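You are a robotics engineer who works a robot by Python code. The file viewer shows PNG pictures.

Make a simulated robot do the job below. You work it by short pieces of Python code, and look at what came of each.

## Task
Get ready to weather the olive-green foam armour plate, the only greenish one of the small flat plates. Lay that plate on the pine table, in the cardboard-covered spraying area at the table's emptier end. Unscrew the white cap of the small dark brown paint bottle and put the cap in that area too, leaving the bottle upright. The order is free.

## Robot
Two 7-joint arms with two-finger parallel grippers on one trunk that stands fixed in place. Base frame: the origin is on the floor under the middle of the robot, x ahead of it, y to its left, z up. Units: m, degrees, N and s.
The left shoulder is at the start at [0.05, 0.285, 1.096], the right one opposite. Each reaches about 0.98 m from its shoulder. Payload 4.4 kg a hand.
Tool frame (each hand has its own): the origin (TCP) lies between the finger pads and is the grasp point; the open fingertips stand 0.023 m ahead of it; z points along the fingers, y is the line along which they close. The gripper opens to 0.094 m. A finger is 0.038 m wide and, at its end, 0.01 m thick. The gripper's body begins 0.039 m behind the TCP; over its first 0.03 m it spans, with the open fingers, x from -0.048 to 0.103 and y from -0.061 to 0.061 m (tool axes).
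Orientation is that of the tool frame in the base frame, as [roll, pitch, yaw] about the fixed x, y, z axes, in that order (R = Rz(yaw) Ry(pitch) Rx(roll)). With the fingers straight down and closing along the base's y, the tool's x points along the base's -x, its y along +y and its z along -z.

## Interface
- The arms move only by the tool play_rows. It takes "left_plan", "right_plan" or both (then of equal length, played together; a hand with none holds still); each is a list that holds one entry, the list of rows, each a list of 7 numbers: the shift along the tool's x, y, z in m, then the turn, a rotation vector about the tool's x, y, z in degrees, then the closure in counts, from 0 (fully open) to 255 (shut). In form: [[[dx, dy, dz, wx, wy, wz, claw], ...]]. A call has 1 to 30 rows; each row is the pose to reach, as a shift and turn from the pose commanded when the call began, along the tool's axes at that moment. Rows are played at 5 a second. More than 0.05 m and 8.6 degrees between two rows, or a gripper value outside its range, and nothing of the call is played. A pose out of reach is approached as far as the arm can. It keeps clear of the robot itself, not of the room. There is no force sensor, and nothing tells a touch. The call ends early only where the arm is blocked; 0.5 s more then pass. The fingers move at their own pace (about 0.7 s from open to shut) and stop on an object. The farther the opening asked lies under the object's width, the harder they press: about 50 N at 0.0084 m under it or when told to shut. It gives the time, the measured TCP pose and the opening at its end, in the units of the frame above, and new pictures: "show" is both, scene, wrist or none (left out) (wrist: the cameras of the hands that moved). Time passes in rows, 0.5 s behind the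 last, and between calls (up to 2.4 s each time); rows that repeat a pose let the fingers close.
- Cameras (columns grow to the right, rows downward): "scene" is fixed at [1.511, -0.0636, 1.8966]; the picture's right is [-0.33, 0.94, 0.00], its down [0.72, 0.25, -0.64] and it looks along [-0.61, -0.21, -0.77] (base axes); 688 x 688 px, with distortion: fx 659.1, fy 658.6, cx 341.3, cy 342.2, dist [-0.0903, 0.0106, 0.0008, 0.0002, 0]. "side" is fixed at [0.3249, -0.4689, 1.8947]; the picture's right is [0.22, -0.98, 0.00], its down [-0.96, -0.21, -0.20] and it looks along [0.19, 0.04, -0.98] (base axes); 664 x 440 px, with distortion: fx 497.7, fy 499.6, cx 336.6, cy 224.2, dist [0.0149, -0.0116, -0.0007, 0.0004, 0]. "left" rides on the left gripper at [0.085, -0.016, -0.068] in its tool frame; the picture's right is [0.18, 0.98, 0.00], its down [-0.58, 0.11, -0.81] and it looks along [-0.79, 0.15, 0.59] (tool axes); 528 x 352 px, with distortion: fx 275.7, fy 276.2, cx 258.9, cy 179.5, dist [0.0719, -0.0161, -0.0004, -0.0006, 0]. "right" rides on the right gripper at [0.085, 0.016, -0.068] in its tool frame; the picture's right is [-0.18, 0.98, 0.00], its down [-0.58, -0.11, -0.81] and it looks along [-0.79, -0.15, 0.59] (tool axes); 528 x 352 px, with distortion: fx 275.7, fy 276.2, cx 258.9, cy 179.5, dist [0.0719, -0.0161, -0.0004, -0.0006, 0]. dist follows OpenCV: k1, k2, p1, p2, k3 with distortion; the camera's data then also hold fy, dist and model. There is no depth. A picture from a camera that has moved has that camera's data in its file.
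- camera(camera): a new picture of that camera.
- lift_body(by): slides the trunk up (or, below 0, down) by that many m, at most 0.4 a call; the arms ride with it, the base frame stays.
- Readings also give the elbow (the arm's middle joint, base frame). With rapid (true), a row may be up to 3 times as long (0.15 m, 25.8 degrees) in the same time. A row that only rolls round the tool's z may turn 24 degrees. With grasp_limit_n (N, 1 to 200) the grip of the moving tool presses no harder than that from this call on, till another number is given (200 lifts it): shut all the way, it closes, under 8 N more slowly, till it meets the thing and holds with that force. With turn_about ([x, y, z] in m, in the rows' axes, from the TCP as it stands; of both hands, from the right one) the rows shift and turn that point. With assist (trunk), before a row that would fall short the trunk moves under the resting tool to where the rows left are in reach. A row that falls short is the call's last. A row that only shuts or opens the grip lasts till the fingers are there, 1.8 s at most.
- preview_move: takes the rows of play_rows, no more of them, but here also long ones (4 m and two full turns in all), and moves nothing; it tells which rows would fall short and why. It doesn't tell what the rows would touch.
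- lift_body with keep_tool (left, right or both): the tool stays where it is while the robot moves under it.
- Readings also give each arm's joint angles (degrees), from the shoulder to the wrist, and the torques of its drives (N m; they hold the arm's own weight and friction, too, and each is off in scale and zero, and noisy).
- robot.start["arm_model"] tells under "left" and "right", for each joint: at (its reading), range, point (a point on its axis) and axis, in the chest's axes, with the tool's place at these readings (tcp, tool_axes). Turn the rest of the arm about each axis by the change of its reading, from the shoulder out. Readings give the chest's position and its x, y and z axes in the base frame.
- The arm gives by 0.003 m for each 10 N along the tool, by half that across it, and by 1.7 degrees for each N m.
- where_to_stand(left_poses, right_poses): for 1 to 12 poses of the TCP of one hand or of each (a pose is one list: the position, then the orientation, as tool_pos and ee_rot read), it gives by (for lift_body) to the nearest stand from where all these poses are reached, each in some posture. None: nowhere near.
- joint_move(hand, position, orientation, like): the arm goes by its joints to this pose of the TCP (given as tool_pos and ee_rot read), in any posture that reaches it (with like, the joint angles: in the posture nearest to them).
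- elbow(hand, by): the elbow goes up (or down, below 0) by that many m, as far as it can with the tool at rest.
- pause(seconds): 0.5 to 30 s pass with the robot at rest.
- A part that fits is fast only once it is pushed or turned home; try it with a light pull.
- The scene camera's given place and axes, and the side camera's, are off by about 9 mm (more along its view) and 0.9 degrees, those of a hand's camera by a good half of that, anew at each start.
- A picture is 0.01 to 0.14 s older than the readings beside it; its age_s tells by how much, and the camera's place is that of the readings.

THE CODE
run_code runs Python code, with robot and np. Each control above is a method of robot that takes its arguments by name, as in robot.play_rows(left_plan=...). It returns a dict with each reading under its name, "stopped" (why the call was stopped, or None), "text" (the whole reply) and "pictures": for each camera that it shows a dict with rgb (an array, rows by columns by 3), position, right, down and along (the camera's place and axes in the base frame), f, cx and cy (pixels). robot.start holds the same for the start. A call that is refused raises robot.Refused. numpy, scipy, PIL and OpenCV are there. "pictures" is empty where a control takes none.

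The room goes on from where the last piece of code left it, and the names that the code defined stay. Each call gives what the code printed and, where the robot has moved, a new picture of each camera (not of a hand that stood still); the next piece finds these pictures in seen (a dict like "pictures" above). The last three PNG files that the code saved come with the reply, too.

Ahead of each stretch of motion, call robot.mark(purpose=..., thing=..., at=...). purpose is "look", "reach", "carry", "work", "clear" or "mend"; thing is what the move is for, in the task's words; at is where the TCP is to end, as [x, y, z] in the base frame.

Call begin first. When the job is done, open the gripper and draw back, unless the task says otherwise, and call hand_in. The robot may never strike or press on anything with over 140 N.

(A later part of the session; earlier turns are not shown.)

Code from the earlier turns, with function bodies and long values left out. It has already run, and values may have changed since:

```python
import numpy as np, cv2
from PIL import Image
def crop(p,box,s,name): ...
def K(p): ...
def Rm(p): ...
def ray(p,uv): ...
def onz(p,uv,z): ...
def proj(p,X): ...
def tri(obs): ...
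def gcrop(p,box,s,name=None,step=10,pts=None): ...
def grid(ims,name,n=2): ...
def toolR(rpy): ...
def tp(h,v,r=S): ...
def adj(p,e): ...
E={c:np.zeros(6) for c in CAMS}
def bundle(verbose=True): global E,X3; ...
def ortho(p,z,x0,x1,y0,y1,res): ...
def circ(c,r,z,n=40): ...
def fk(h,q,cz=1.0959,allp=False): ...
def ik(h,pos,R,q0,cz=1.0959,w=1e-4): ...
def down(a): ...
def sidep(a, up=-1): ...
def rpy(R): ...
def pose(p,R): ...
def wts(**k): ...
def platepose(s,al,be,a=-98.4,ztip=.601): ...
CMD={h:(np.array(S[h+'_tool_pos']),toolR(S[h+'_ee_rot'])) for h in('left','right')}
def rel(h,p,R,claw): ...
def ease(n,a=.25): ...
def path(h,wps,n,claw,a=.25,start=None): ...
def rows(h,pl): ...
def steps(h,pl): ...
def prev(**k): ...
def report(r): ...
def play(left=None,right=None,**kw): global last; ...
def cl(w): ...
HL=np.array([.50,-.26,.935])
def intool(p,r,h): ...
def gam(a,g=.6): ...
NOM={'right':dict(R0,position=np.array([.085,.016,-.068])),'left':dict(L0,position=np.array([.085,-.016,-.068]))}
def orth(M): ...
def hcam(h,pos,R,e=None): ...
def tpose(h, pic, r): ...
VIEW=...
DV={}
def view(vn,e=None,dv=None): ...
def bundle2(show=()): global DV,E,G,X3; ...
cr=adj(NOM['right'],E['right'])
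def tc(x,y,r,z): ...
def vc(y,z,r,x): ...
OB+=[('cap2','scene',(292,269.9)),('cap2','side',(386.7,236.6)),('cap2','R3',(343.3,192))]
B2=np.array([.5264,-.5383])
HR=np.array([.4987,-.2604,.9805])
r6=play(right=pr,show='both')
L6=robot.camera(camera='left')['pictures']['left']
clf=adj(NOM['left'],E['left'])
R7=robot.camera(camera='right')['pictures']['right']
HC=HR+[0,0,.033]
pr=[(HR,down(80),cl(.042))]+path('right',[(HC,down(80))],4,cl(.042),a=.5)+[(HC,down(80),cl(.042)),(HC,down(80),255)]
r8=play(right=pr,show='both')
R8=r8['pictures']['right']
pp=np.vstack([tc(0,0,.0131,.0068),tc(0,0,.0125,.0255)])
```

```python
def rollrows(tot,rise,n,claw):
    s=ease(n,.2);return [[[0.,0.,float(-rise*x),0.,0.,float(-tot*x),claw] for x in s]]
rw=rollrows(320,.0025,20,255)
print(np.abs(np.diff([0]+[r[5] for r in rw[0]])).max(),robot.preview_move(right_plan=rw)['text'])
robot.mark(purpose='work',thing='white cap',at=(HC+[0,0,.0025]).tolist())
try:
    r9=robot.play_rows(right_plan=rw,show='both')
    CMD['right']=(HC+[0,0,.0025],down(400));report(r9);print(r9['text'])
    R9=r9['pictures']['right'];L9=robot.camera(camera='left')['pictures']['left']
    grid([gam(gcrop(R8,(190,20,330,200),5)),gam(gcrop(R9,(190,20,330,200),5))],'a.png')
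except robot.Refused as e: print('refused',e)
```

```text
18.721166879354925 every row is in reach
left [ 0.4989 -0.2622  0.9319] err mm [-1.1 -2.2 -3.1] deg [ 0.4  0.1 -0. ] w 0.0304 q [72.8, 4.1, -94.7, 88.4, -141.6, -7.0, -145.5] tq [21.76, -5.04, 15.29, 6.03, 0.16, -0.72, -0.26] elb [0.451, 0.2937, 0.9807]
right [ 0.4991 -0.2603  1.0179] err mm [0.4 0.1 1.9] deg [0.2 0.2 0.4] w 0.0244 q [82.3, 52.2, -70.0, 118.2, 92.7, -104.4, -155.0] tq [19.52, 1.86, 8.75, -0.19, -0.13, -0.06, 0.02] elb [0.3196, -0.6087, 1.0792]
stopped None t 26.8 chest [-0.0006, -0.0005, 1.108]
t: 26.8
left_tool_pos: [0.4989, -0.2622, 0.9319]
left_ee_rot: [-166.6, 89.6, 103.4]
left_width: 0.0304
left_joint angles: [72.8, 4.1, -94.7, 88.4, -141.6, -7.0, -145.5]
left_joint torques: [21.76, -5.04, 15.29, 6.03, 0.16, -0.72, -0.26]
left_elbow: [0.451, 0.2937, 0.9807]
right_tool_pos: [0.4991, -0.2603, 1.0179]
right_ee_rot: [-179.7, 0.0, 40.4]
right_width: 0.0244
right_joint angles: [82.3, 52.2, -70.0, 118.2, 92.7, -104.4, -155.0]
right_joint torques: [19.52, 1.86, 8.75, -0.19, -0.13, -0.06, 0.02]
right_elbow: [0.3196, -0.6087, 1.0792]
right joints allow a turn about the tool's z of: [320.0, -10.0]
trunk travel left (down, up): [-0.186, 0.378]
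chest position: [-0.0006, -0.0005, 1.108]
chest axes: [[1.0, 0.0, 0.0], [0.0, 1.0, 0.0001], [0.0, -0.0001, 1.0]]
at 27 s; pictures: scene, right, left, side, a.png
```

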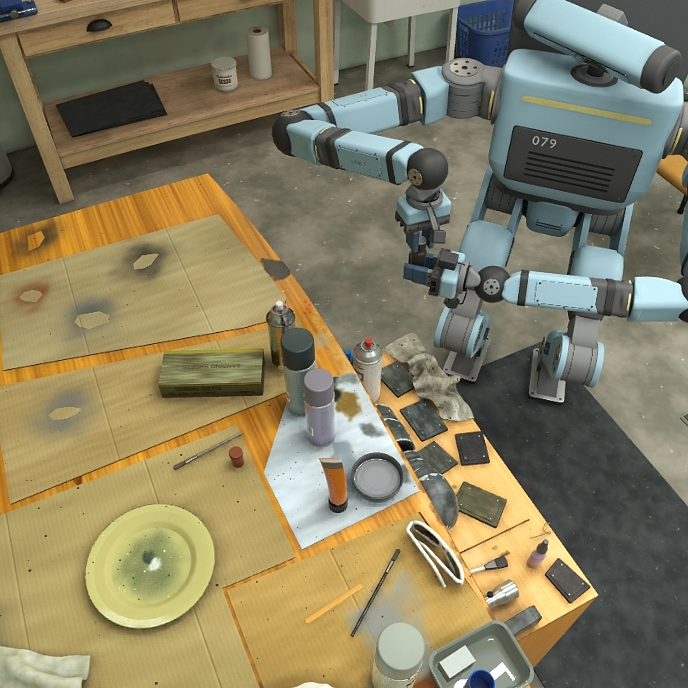

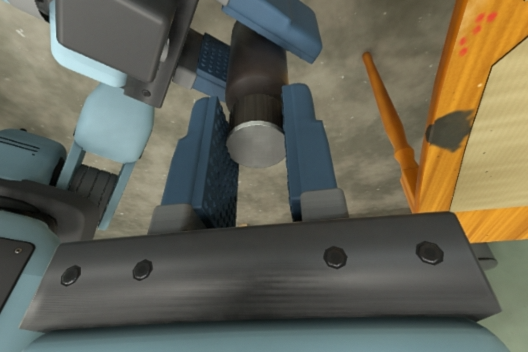

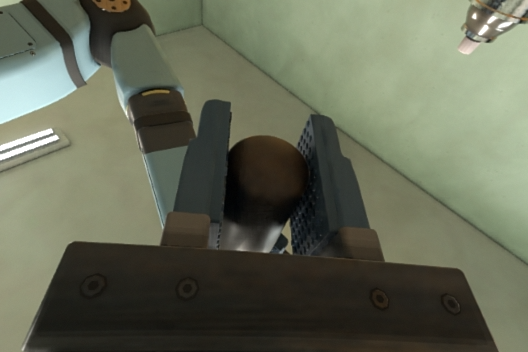

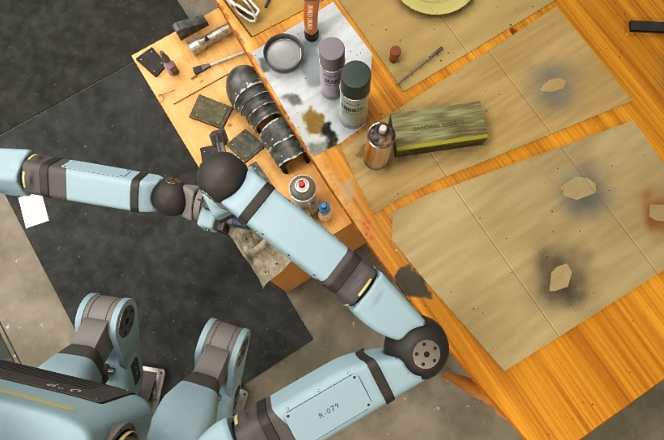

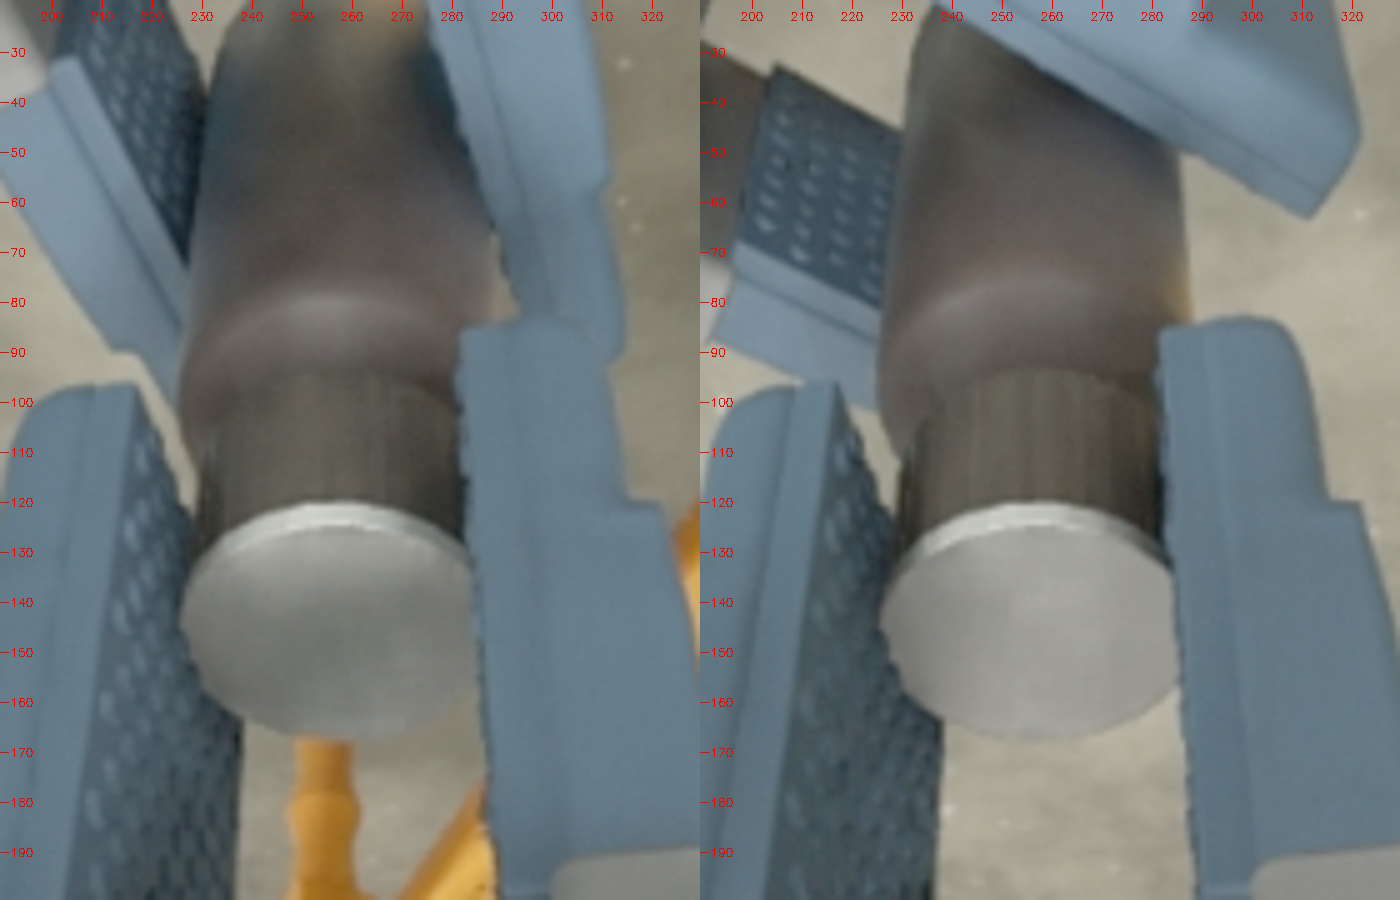

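```python
p1=CMD['right'][0]+[0,0,.004]
robot.mark(purpose='work',thing='white cap',at=p1.tolist())
r10=play(right=path('right',[(p1,down(40))],3,255,a=.5),show='both')
R10=r10['pictures']['right'];L10=robot.camera(camera='left')['pictures']['left']
grid([gam(gcrop(R9,(190,20,330,200),5)),gam(gcrop(R10,(190,20,330,200),5))],'a.png')
grid([gam(gcrop(L9,(190,100,340,260),4)),gam(gcrop(L10,(190,100,340,260),4))],'b.png')
```

```text
left [ 0.4996 -0.2609  0.9329] err mm [-0.4 -0.9 -2.1] deg [ 0.3 -0.1  0.1] w 0.0304 q [72.9, 4.1, -94.6, 88.4, -141.7, -7.0, -145.6] tq [21.22, -3.43, 13.11, 5.53, 0.2, -0.51, -0.19] elb [0.451, 0.2937, 0.9807]
right [ 0.4994 -0.2616  1.0197] err mm [ 0.7 -1.2 -0.3] deg [0.2 0.2 0.1] w 0.0244 q [82.5, 52.1, -69.8, 118.1, 93.0, -104.7, -154.6] tq [21.14, 1.39, 9.58, -0.42, 0.02, -0.08, 0.08] elb [0.3228, -0.6054, 1.0771]
stopped None t 27.7 chest [-0.0006, -0.0004, 1.108]
at 28 s; pictures: scene, left, side, a.png, b.png
```

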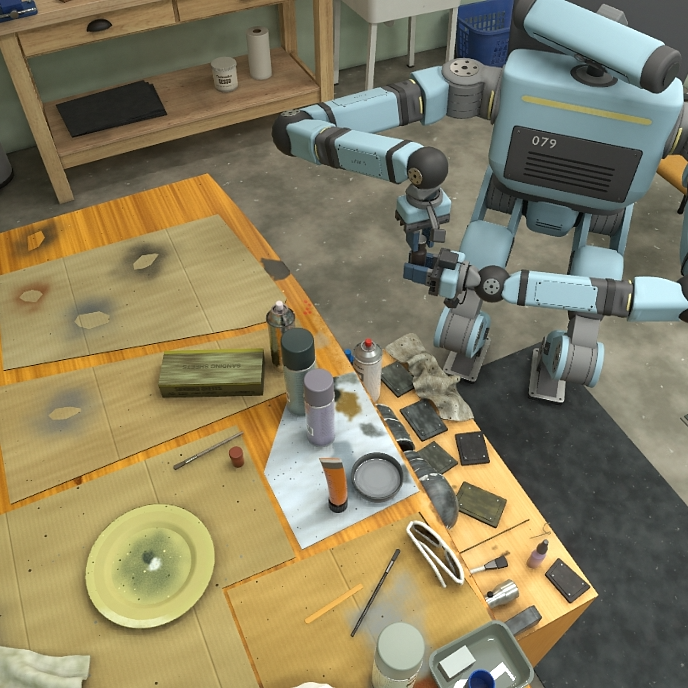

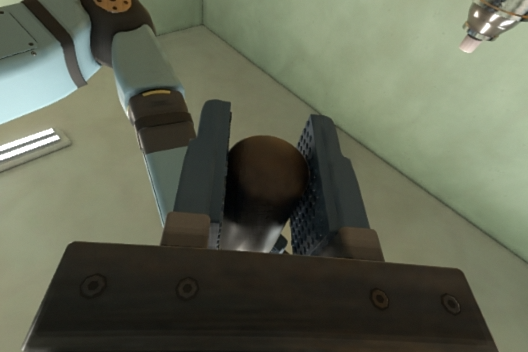

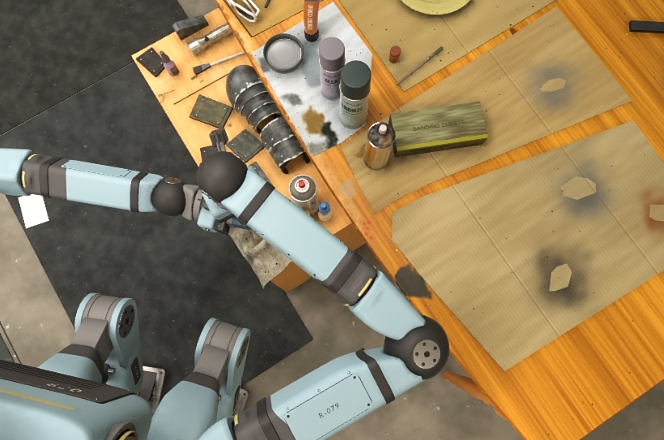

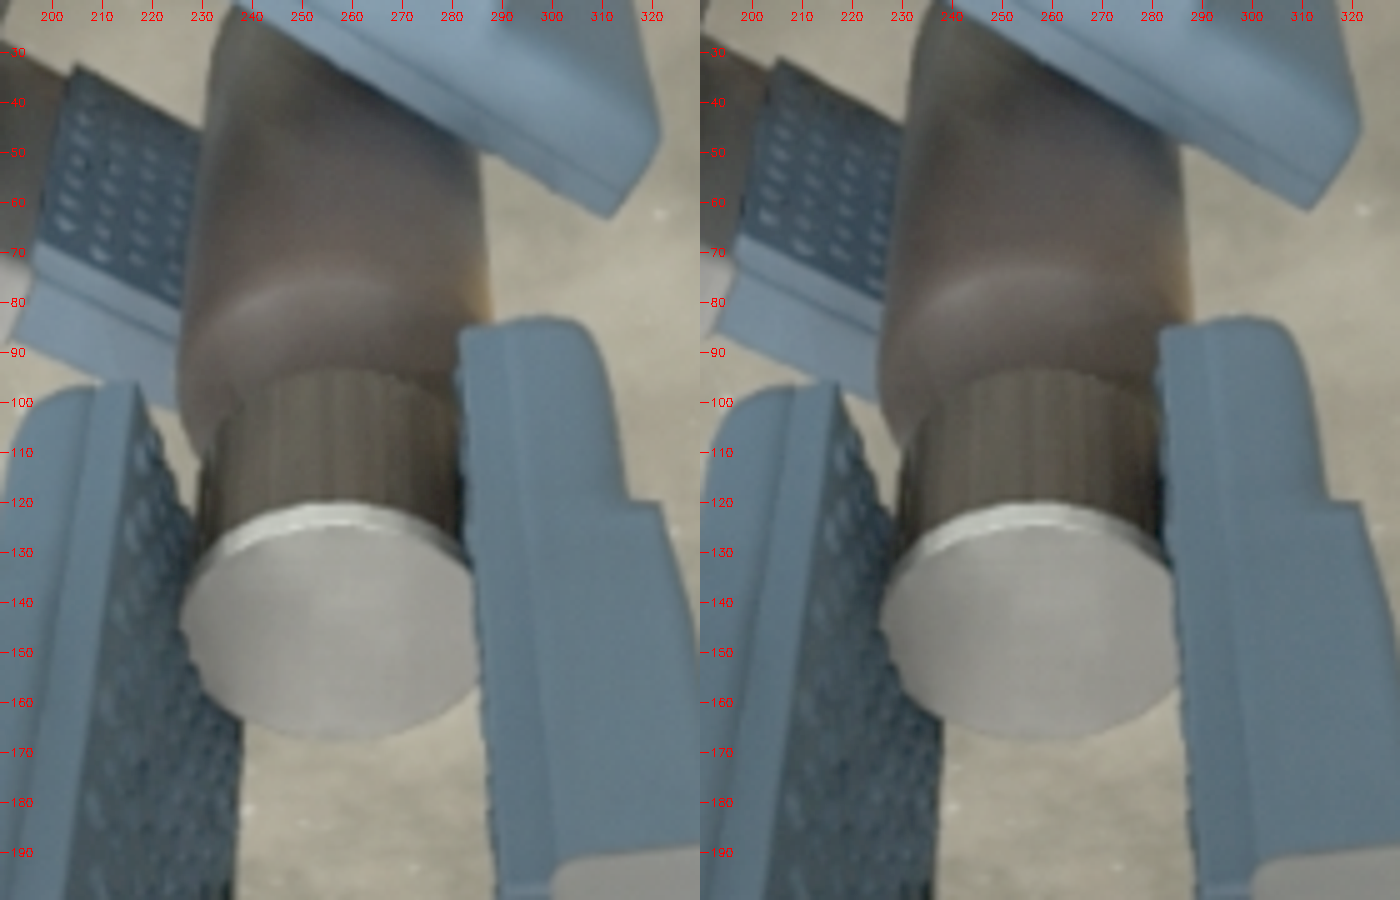

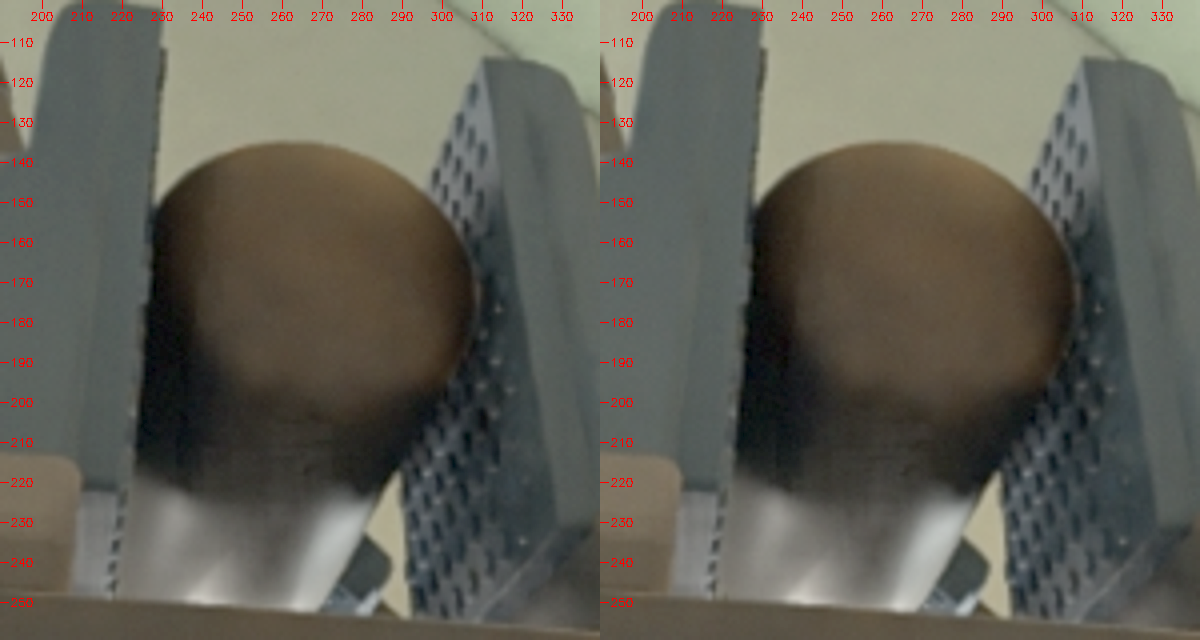

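```python
p1=CMD['right'][0]+[0,0,.013]
robot.mark(purpose='work',thing='white cap',at=p1.tolist())
r11=play(right=path('right',[(p1,down(40))],4,255,a=.5),show='both')
R11=r11['pictures']['right']
grid([gam(gcrop(R10,(190,0,330,200),5)),gam(gcrop(R11,(190,0,330,200),5))],'a.png')
crop(r11['pictures']['scene'],(380,200,480,300),8,'b.png')
```

```text
left [ 0.499  -0.2611  0.9333] err mm [-1.  -1.1 -1.7] deg [ 0.3 -0.1 -0.1] w 0.0304 q [72.7, 4.2, -94.6, 88.4, -141.8, -7.1, -145.7] tq [22.27, -3.65, 14.14, 4.78, 0.39, -0.35, -0.05] elb [0.4499, 0.2962, 0.9824]
right [ 0.4981 -0.261   1.0334] err mm [-0.6 -0.6  0.4] deg [0.1 0.2 0.1] w 0.0244 q [85.6, 52.3, -71.7, 117.7, 94.9, -104.3, -154.5] tq [21.62, 0.92, 10.07, -0.41, 0.12, -0.03, 0.08] elb [0.3234, -0.6036, 1.0951]
stopped None t 29.2 chest [-0.001, -0.0003, 1.1084]
at 29 s; pictures: scene, right, left, side, a.png, b.png
```

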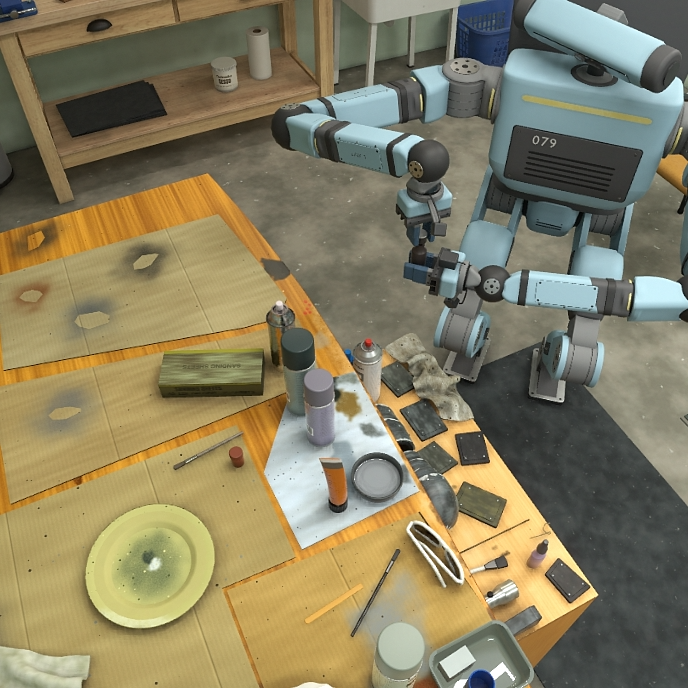

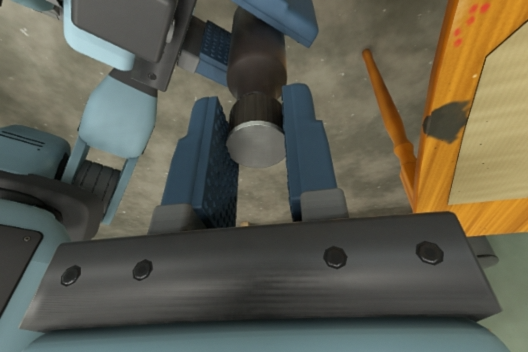

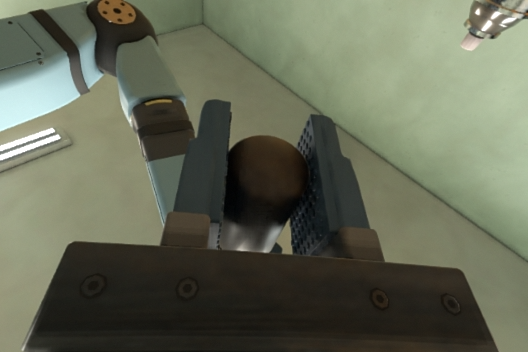

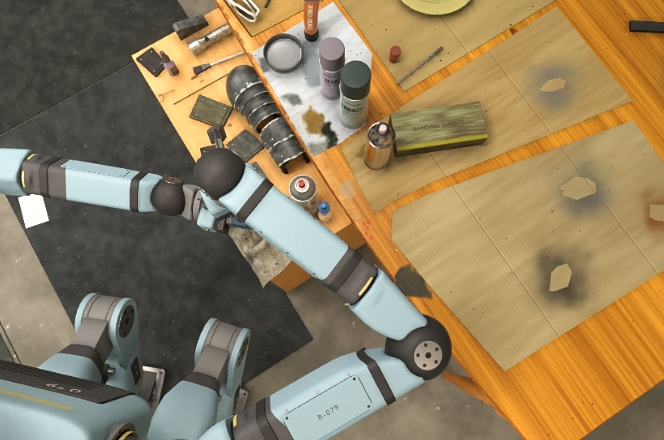

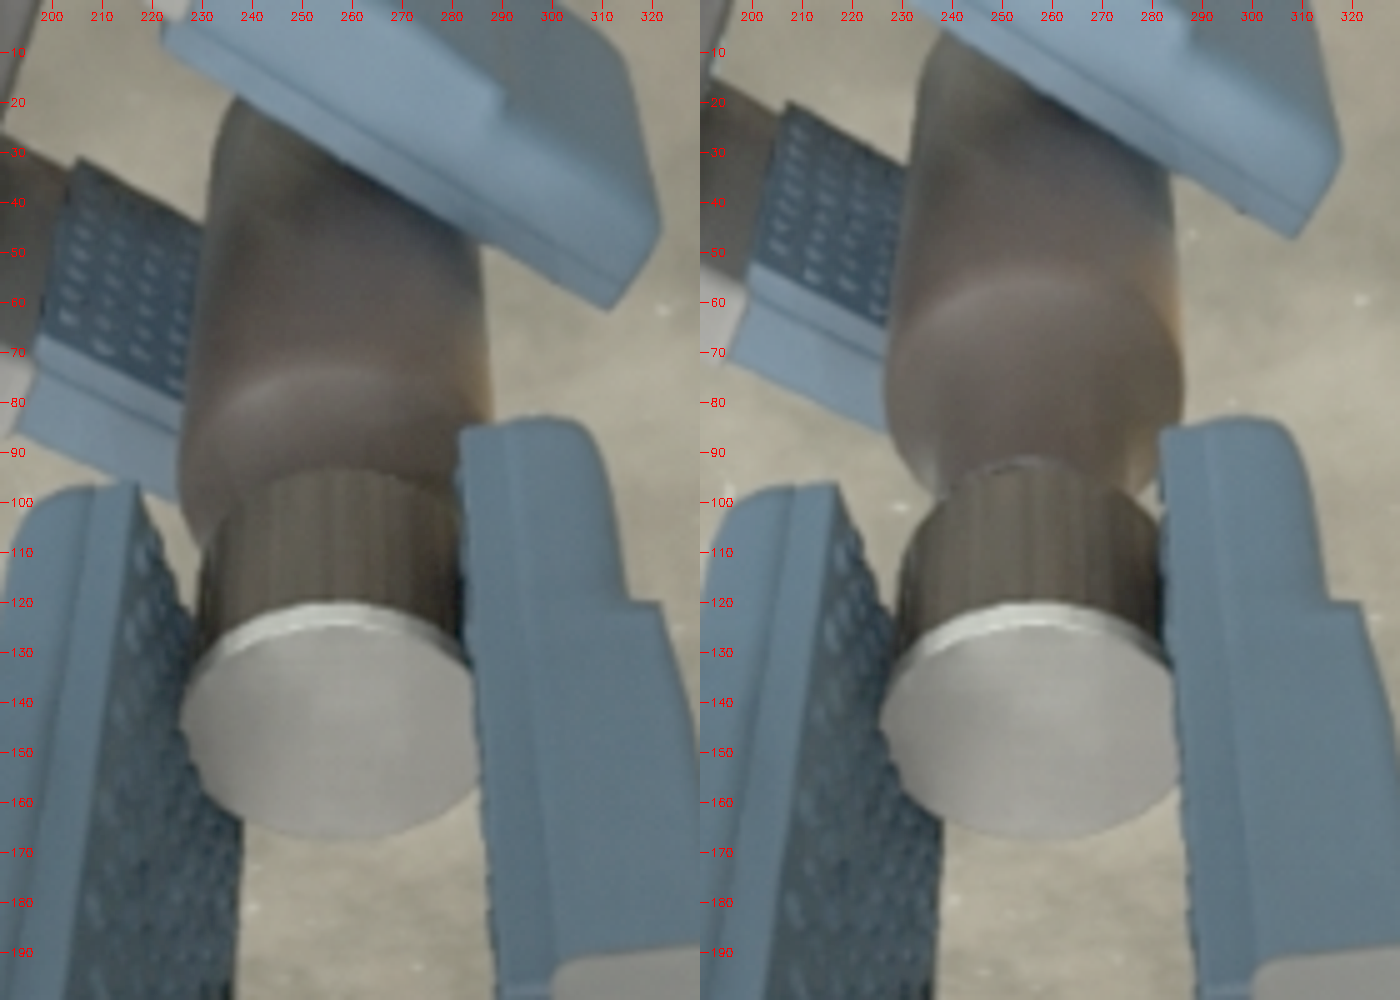

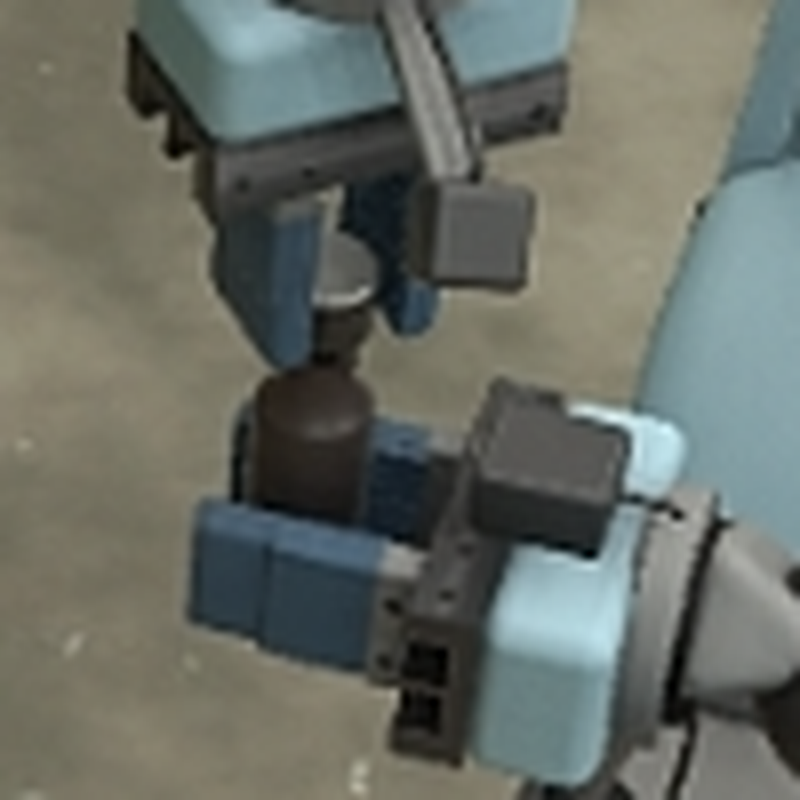

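```python
cr['rgb']=R11['rgb']
ims=[]
for r_,zb in((.0123,.0275),(.0123,.029)):
    pp=np.vstack([tc(0,0,.0131,.0088),tc(0,0,r_,zb)]);ims.append(gam(gcrop(cr,(215,75,300,180),8,pts=proj(cr,pp))))
grid(ims,'a.png')
CP=np.array([.53,-.89,.8053]);p0=CMD['right'][0]
pr=path('right',[(p0+[0,-.002,.018],down(40)),([.503,-.36,1.06],down(15)),([.515,-.66,.99],down(-50)),([.529,-.875,.87],down(-88)),([.53,-.89,.83],down(-90))],25,255,a=.25)
pr+=path('right',[(CP,down(-90))],4,255,a=.5,start=pr[-1][:2])
prev(right=pr)
for p,R,c in pr: print(p.round(3),round(np.degrees(np.arctan2(R[1,0],R[0,0]))))
```

```text
{'right': (np.float64(0.0447), np.float64(6.98))} every row is in reach
[ 0.499 -0.261  1.039] 40
[ 0.499 -0.263  1.051] 40
[ 0.499 -0.271  1.054] 36
[ 0.5   -0.289  1.057] 30
[ 0.501 -0.318  1.059] 24
[ 0.503 -0.351  1.06 ] 17
[ 0.504 -0.381  1.059] 10
[ 0.505 -0.411  1.057] 3
[ 0.506 -0.442  1.052] -4
[ 0.507 -0.474  1.046] -11
[ 0.509 -0.506  1.038] -18
[ 0.51  -0.539  1.029] -25
[ 0.511 -0.573  1.018] -32
[ 0.512 -0.606  1.008] -39
[ 0.514 -0.64   0.997] -46
[ 0.516 -0.674  0.985] -53
[ 0.518 -0.713  0.971] -59
[ 0.521 -0.753  0.955] -65
[ 0.523 -0.794  0.935] -71
[ 0.526 -0.83   0.914] -77
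[ 0.528 -0.857  0.891] -83
[ 0.529 -0.875  0.871] -88
[ 0.53  -0.884  0.85 ] -89
[ 0.53  -0.889  0.835] -90
[ 0.53 -0.89  0.83] -90
[ 0.53  -0.89   0.826] -90
[ 0.53  -0.89   0.818] -90
[ 0.53  -0.89   0.809] -90
[ 0.53  -0.89   0.805] -90
at 29 s; pictures: scene, side, a.png
```

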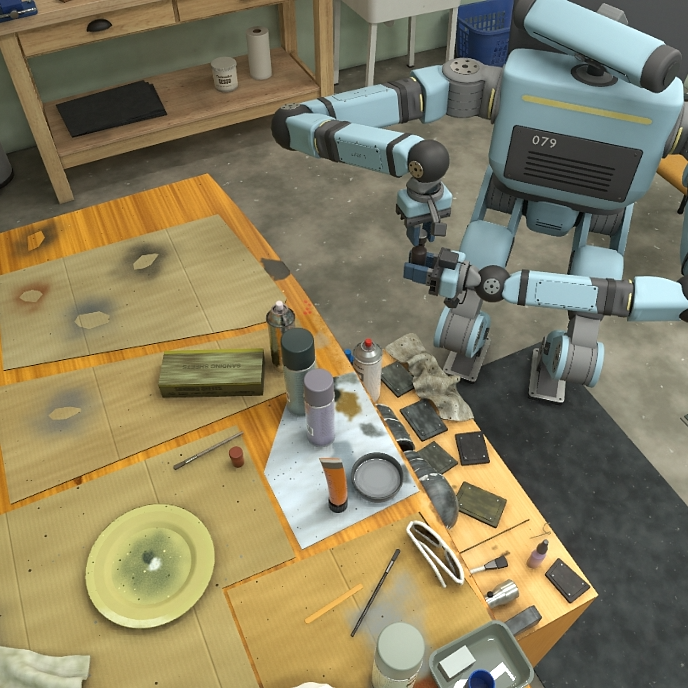

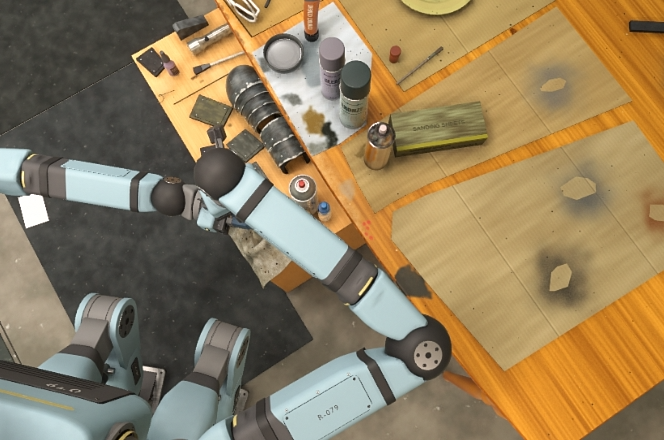

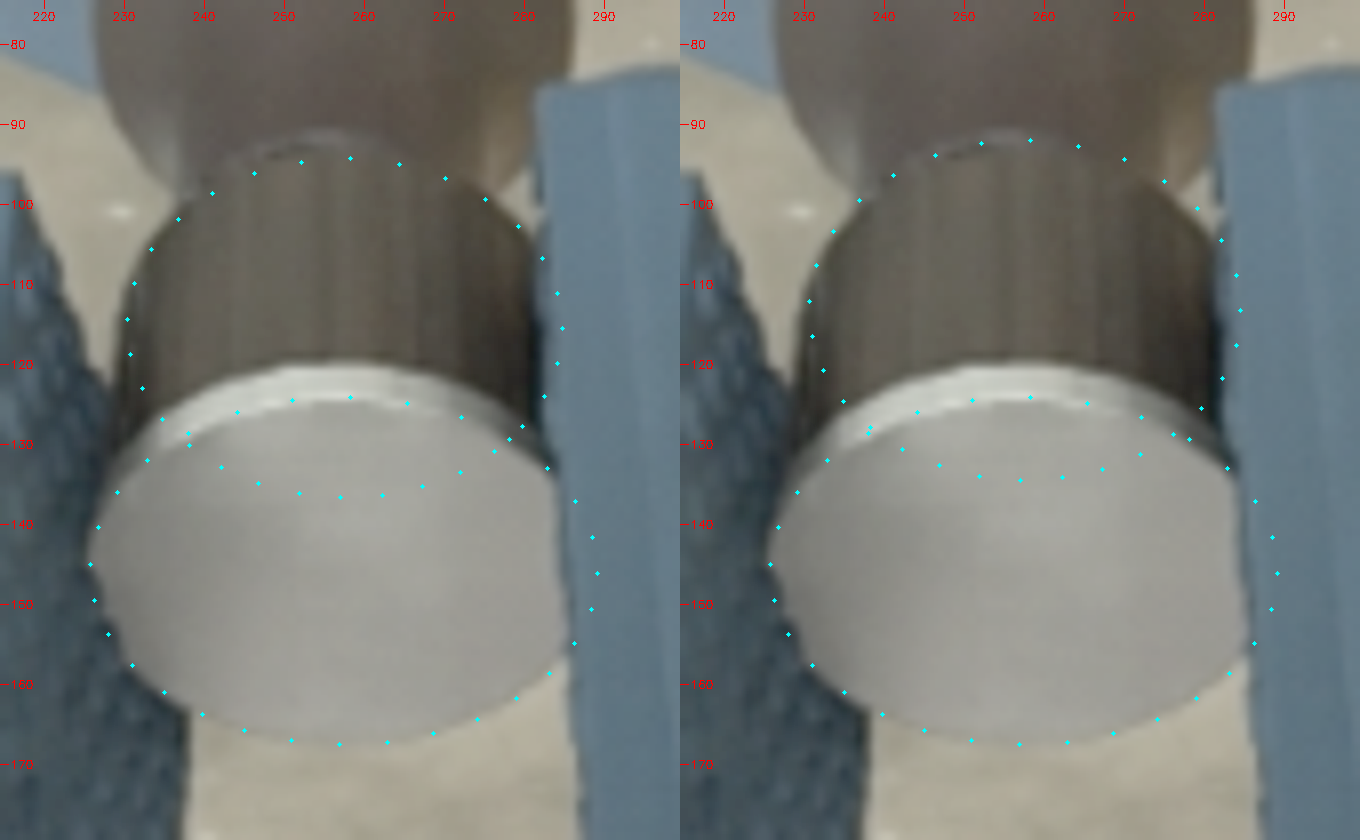

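```python
pr=path('right',[(p0+[0,-.002,.018],down(40)),([.503,-.36,1.06],down(15)),([.515,-.66,.99],down(-50)),([.529,-.875,.87],down(-88)),([.53,-.89,.828],down(-90)),(CP,down(-90))],29,255,a=.33)
print(steps('right',pr),[p.round(4).tolist() for p,R,c in pr[-6:]])
robot.mark(purpose='carry',thing='white cap',at=CP.tolist())
r12=play(right=pr,show='both')
R12=r12['pictures']['right']
grid([gam(gcrop(R11,(190,40,330,200),5)),gam(gcrop(R12,(190,40,330,200),5))],'a.png')
crop(r12['pictures']['scene'],(100,190,200,290),8,'b.png')
crop(r12['pictures']['scene'],(380,215,480,315),8,'c.png')
```

```text
(np.float64(0.0425), np.float64(6.67)) [[0.5288, -0.8714, 0.8753], [0.5296, -0.8833, 0.8545], [0.53, -0.8897, 0.8332], [0.53, -0.89, 0.818], [0.53, -0.89, 0.8085], [0.53, -0.89, 0.8053]]
left [ 0.4985 -0.2606  0.9338] err mm [-1.5 -0.6 -1.2] deg [ 0.3 -0.1  0.1] w 0.0304 q [72.8, 4.2, -94.6, 88.5, -141.7, -7.0, -145.6] tq [21.32, -4.14, 13.16, 4.29, 0.16, -0.33, -0.35] elb [0.4499, 0.2962, 0.9824]
right [ 0.5281 -0.8891  0.8062] err mm [-1.9  0.9  0.9] deg [-0.4 -0.1  0. ] w 0.0244 q [67.4, 69.8, -77.9, 40.2, 91.9, -78.0, -120.5] tq [16.03, 9.47, 5.97, 0.34, 0.09, 0.18, 0.02] elb [0.2044, -0.6728, 1.046]
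stopped None t 35.3 chest [-0.0007, 0.0003, 1.1079]
at 35 s; pictures: scene, right, left, side, a.png, b.png, c.png
```

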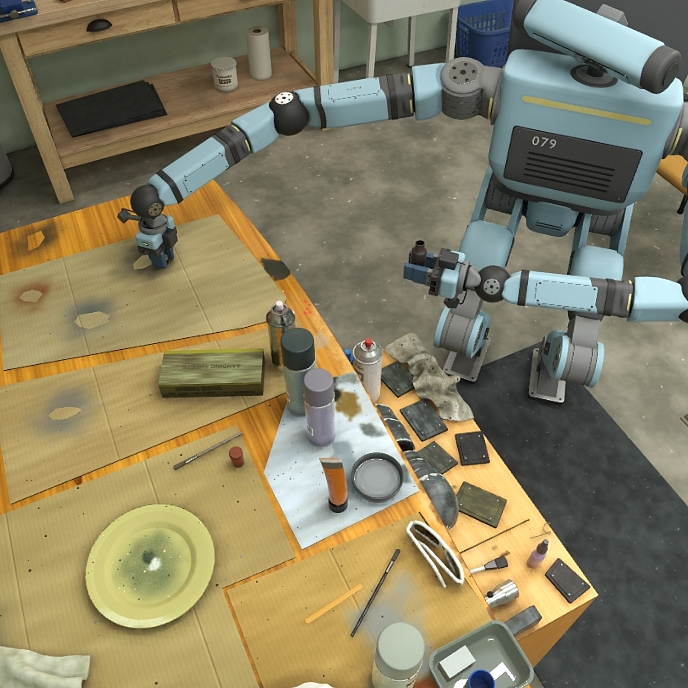

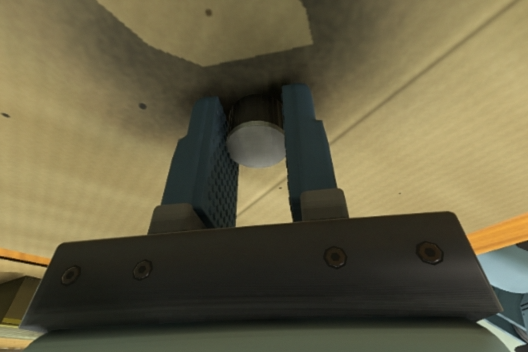

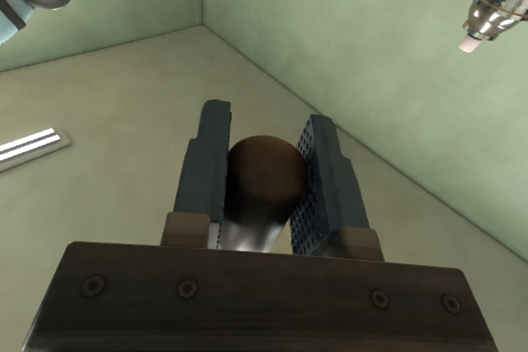

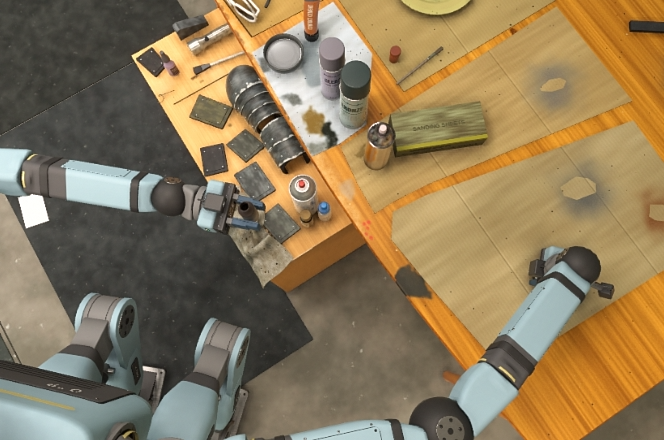

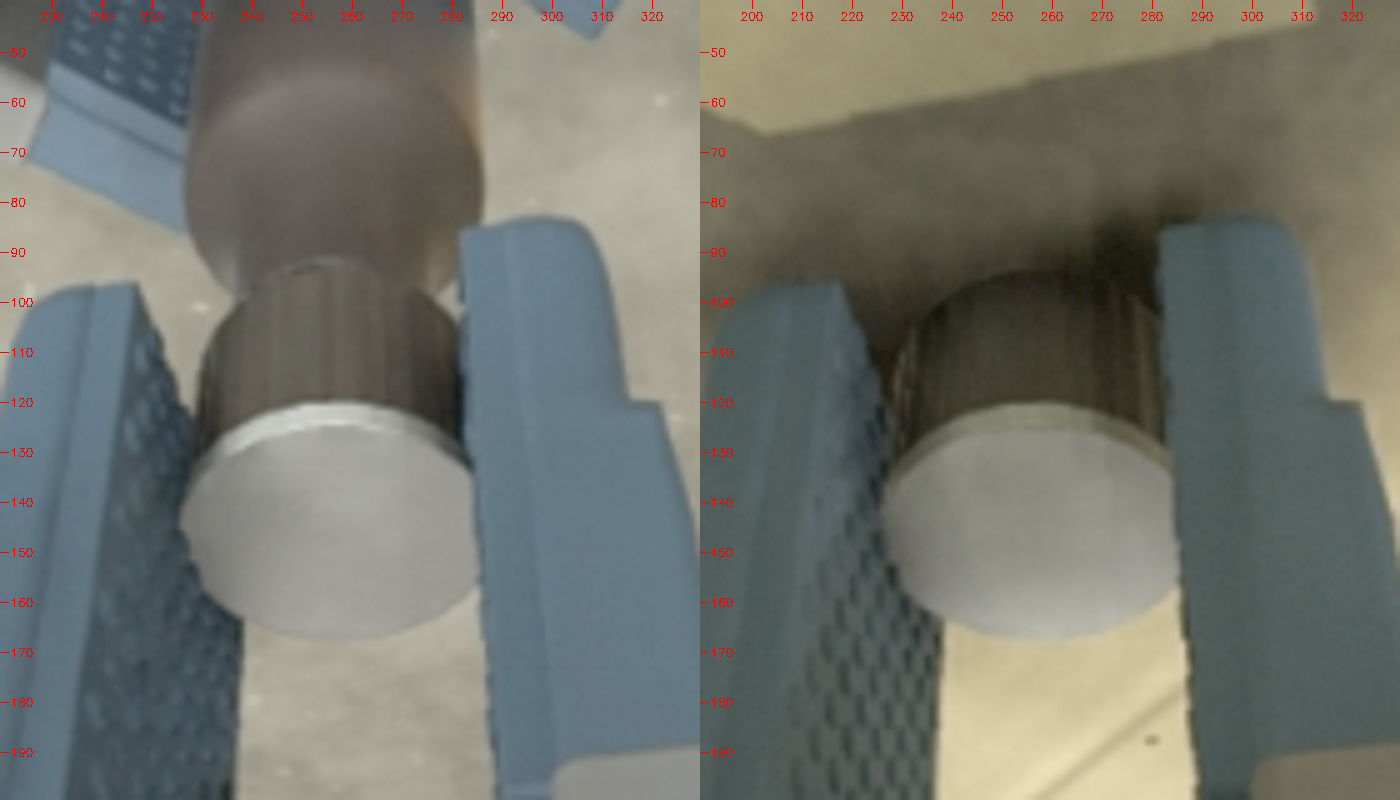

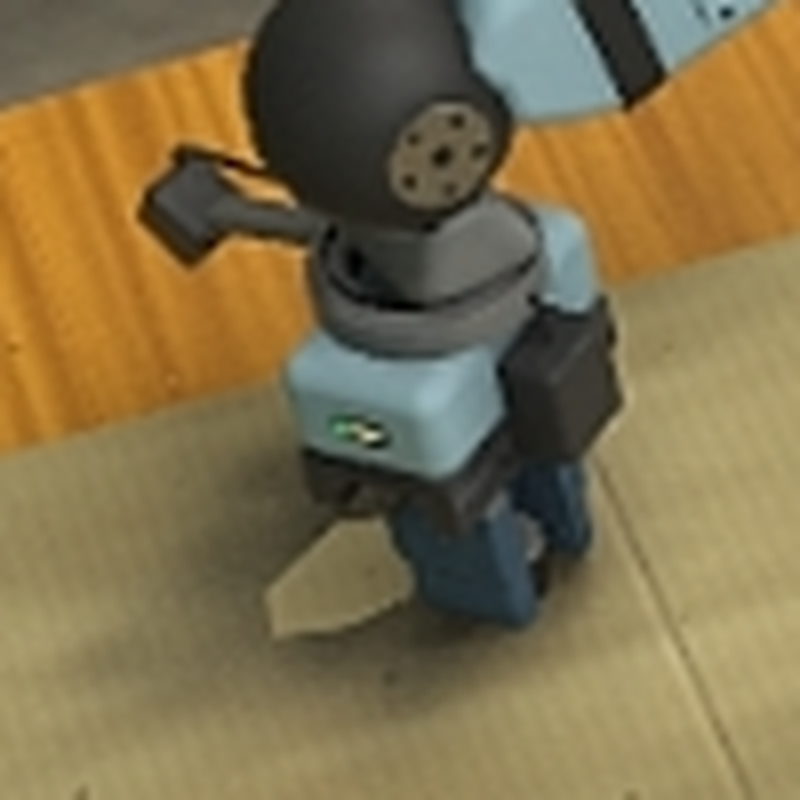

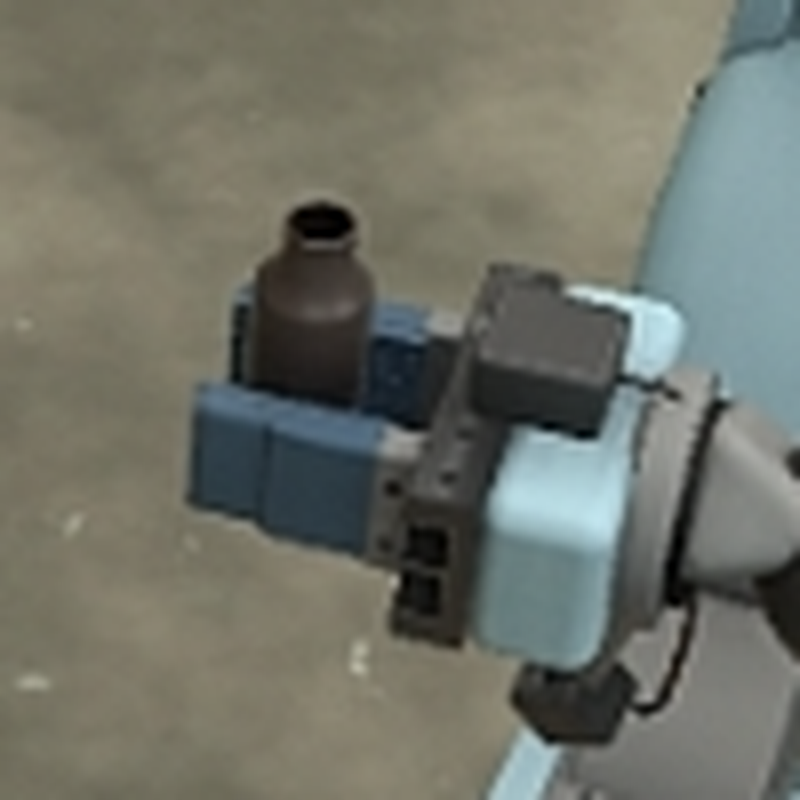

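```python
def spot(p,uv,r=5):
    g=p['rgb'].astype(float).mean(2);x,y=int(round(uv[0])),int(round(uv[1]));w=g[y-r:y+r+1,x-r:x+r+1]
    w=np.clip(np.median(w)-w,0,None);w=np.clip(w-.3*w.max(),0,None);yy,xx=np.mgrid[-r:r+1,-r:r+1];return (x+(w*xx).sum()/w.sum(),y+(w*yy).sum()/w.sum())
VIEW['R12']=('right',R12,tpose('right',R12,r12))
print(spot(R12,(143,106),7),proj(view('R12'),[X3['d2'],X3['d4']]))
OB+=[('d2','R12',spot(R12,(143,106),7)),('d4','R12',(313.3,44.3))]
bundle2(('d2','d4','r1','knot','A'))
t=VIEW['R12'][2];print('cap rim above sheet',t[0][2]+DV['R12'][2]-.028-X3['d2'][2])
```

```text
(np.float64(142.34834892154993), np.float64(105.75849398740218)) [[140.48258681 100.27040546]
 [312.15338604  34.41126936]]
scene [-2.5  3.2  4.6] [-0.18  0.35  0.04]
side [ 4.1  2.  -1.7] [-0.03 -0.08 -0.07]
left [-1.5 -4.7  0.3] [ 0.21  0.   -0.2 ]
right [0.1 1.7 0.2] [ 0.29 -0.15  0.07]
G [0.0181 0.0006 0.0225] {'R0': [0.1, 0.5, -0.0], 'L0': [0.0, 0.0, 0.2], 'R1': [-0.4, 0.1, 0.0], 'R3': [0.2, -0.1, 0.1], 'R12': [0.1, -0.2, -0.1]}
A [0.843  0.0221 0.6094] [1.5 1.3 2. ] [('side', 0.0), ('scene', 0.2), ('L0', 0.2), ('R0', 0.3)]
d2 [ 0.5764 -0.9045  0.7783] [0.9 0.9 1.1] [('scene', 0.1), ('side', 0.1), ('R12', 0.0)]
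d4 [ 0.5026 -0.9188  0.7787] [0.7 0.9 1.2] [('scene', 0.1), ('side', 0.2), ('R12', 0.0)]
knot [ 0.7904 -0.0678  0.6008] [1.4 1.2 2.1] [('side', 0.3), ('L0', 0.0), ('R0', 0.2), ('scene', 0.0)]
r1 [ 0.534  -0.5076  0.7761] [0.7 0.8 1.2] [('scene', 0.0), ('side', 0.1), ('R0', 0.1), ('R3', 0.1)]
pad [ 0.2 -0.1 -0.4 -0.4 -0.5  0.2  0.   0.8 -0.  -0.3 -0.2 -0.1  0.2 -0.3
  0.7  1.3  0.1  0.1 -0.4 -0.6 -0.2 -0.   0.5 -0.2]
known [ 0.4 -0.2 -0.4 -0.   0.2 -0.2 -0.2  0.1 -0.8 -1.1]
cap rim above sheet 9.036561397246512e-05
at 35 s; pictures: none, as the robot has not moved
```

```python
w=cl(.055)
pa=[(CP,down(-90),w)]+path('right',[([.53,-.888,.85],down(-90))],3,w,a=.3)
pa=[(CP,down(-90),w)]+path('right',[([.53,-.889,.845],down(-90)),([.515,-.68,.98],down(-90)),([.501,-.37,1.065],down(-90)),([HR[0],HR[1]-.004,1.055],down(-90)),([HR[0],HR[1],1.025],down(-90)),(HR,down(-90))],27,w,a=.27)
prev(right=pa)
for p,R,c in pa: print(p.round(3))
```

```text
{'right': (np.float64(0.0443), np.float64(0.0))} every row is in reach
[ 0.53  -0.89   0.805]
[ 0.53 -0.89  0.81]
[ 0.53  -0.89   0.822]
[ 0.53  -0.889  0.841]
[ 0.53  -0.886  0.859]
[ 0.529 -0.873  0.88 ]
[ 0.527 -0.85   0.901]
[ 0.524 -0.817  0.922]
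[ 0.522 -0.778  0.941]
[ 0.519 -0.738  0.957]
[ 0.516 -0.699  0.972]
[ 0.514 -0.666  0.986]
[ 0.512 -0.632  0.999]
[ 0.511 -0.598  1.013]
[ 0.509 -0.563  1.025]
[ 0.507 -0.528  1.037]
[ 0.505 -0.492  1.048]
[ 0.504 -0.456  1.056]
[ 0.503 -0.42   1.062]
[ 0.501 -0.384  1.065]
[ 0.5   -0.345  1.065]
[ 0.499 -0.301  1.062]
[ 0.499 -0.27   1.058]
[ 0.499 -0.262  1.042]
[ 0.499 -0.26   1.015]
[ 0.499 -0.26   0.996]
[ 0.499 -0.26   0.984]
[ 0.499 -0.26   0.98 ]
at 35 s; pictures: scene, side
```

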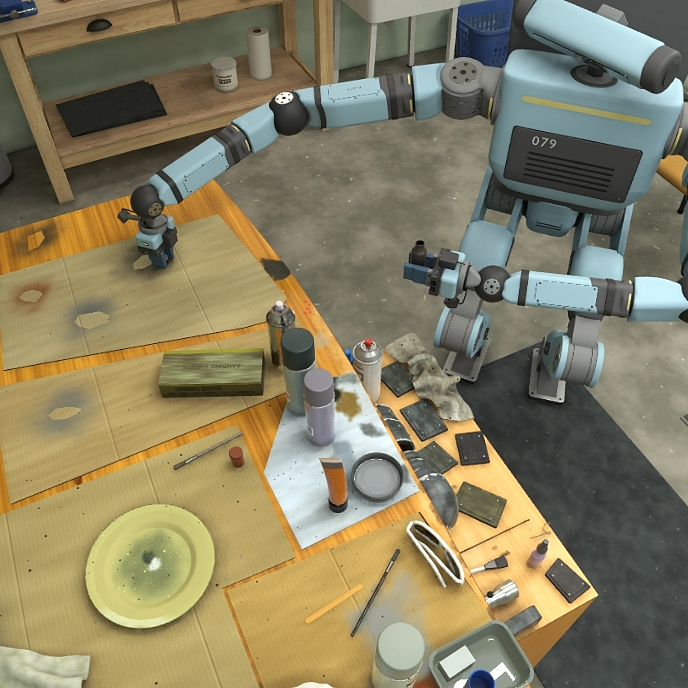

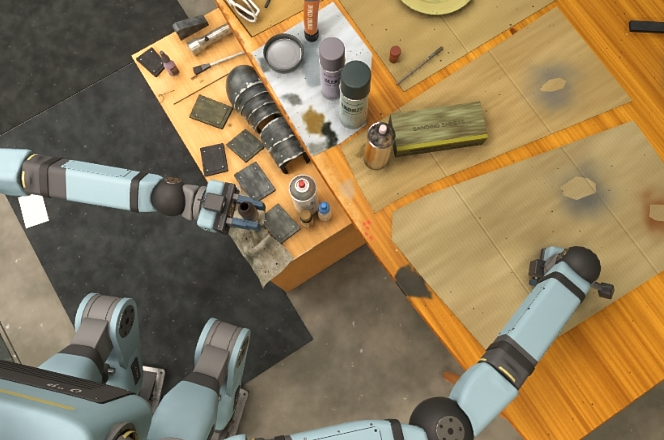

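```python
up=np.array([.53,-.889,.842])
robot.mark(purpose='clear',thing='white cap',at=up.tolist())
r13=play(right=[(CP,down(-90),w)]+path('right',[(up,down(-90))],3,w,a=.4))
pa=path('right',[([.526,-.84,.895],down(-90)),([.515,-.66,.975],down(-90)),([.501,-.39,1.03],down(-90)),([HR[0],HR[1]-.02,1.02],down(-90)),([HR[0],HR[1]-.001,.998],down(-90)),(HR,down(-90))],23,w,a=.33)
print(steps('right',pa))
robot.mark(purpose='reach',thing='small dark brown paint bottle',at=HR.tolist())
r14=play(right=pa,show='both')
R14=r14['pictures']['right'];cr['rgb']=R14['rgb']
pp=np.vstack([tc(0,0,.0095,-.023),tc(0,0,.0153,0.),tc(0,0,.0153,.0598)])
Image.fromarray(gam(gcrop(cr,(160,20,360,235),4,pts=proj(cr,pp)))).save('a.png')
crop(r14['pictures']['scene'],(110,220,210,320),8,'b.png')
```

```text
left [ 0.4986 -0.2608  0.9336] err mm [-1.4 -0.8 -1.4] deg [ 0.3 -0.1  0.2] w 0.0304 q [72.8, 4.2, -94.6, 88.5, -141.7, -7.0, -145.6] tq [22.56, -2.84, 13.24, 4.75, 0.21, -0.33, -0.08] elb [0.4499, 0.2962, 0.9824]
right [ 0.531  -0.8889  0.8434] err mm [1.  0.1 1.4] deg [ 0.1  0.1 -0.1] w 0.0554 q [70.6, 71.2, -76.7, 42.3, 89.7, -82.1, -119.7] tq [16.53, 9.13, 7.16, -0.17, 0.06, -0.01, -0.01] elb [0.1946, -0.6754, 1.0615]
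stopped None t 36.9 chest [-0.0006, 0.0001, 1.1078]
(np.float64(0.0413), np.float64(0.0))
left [ 0.4987 -0.2609  0.9334] err mm [-1.3 -0.9 -1.6] deg [ 0.3 -0.1  0.1] w 0.0304 q [73.4, 4.3, -94.3, 88.9, -141.4, -6.6, -145.3] tq [21.56, -4.3, 13.52, 4.81, 0.13, -0.39, -0.19] elb [0.4522, 0.2964, 0.9794]
right [ 0.5004 -0.26    0.981 ] err mm [1.7 0.4 0.5] deg [ 0.1  0.1 -0.2] w 0.0554 q [83.3, 53.3, -75.6, 118.9, 91.0, -99.8, -24.7] tq [20.48, 0.71, 9.66, 0.63, -0.03, 0.06, 0.03] elb [0.315, -0.6095, 1.0731]
stopped None t 41.9 chest [0.0002, -0.0001, 1.0998]
at 42 s; pictures: scene, right, left, side, a.png, b.png
```

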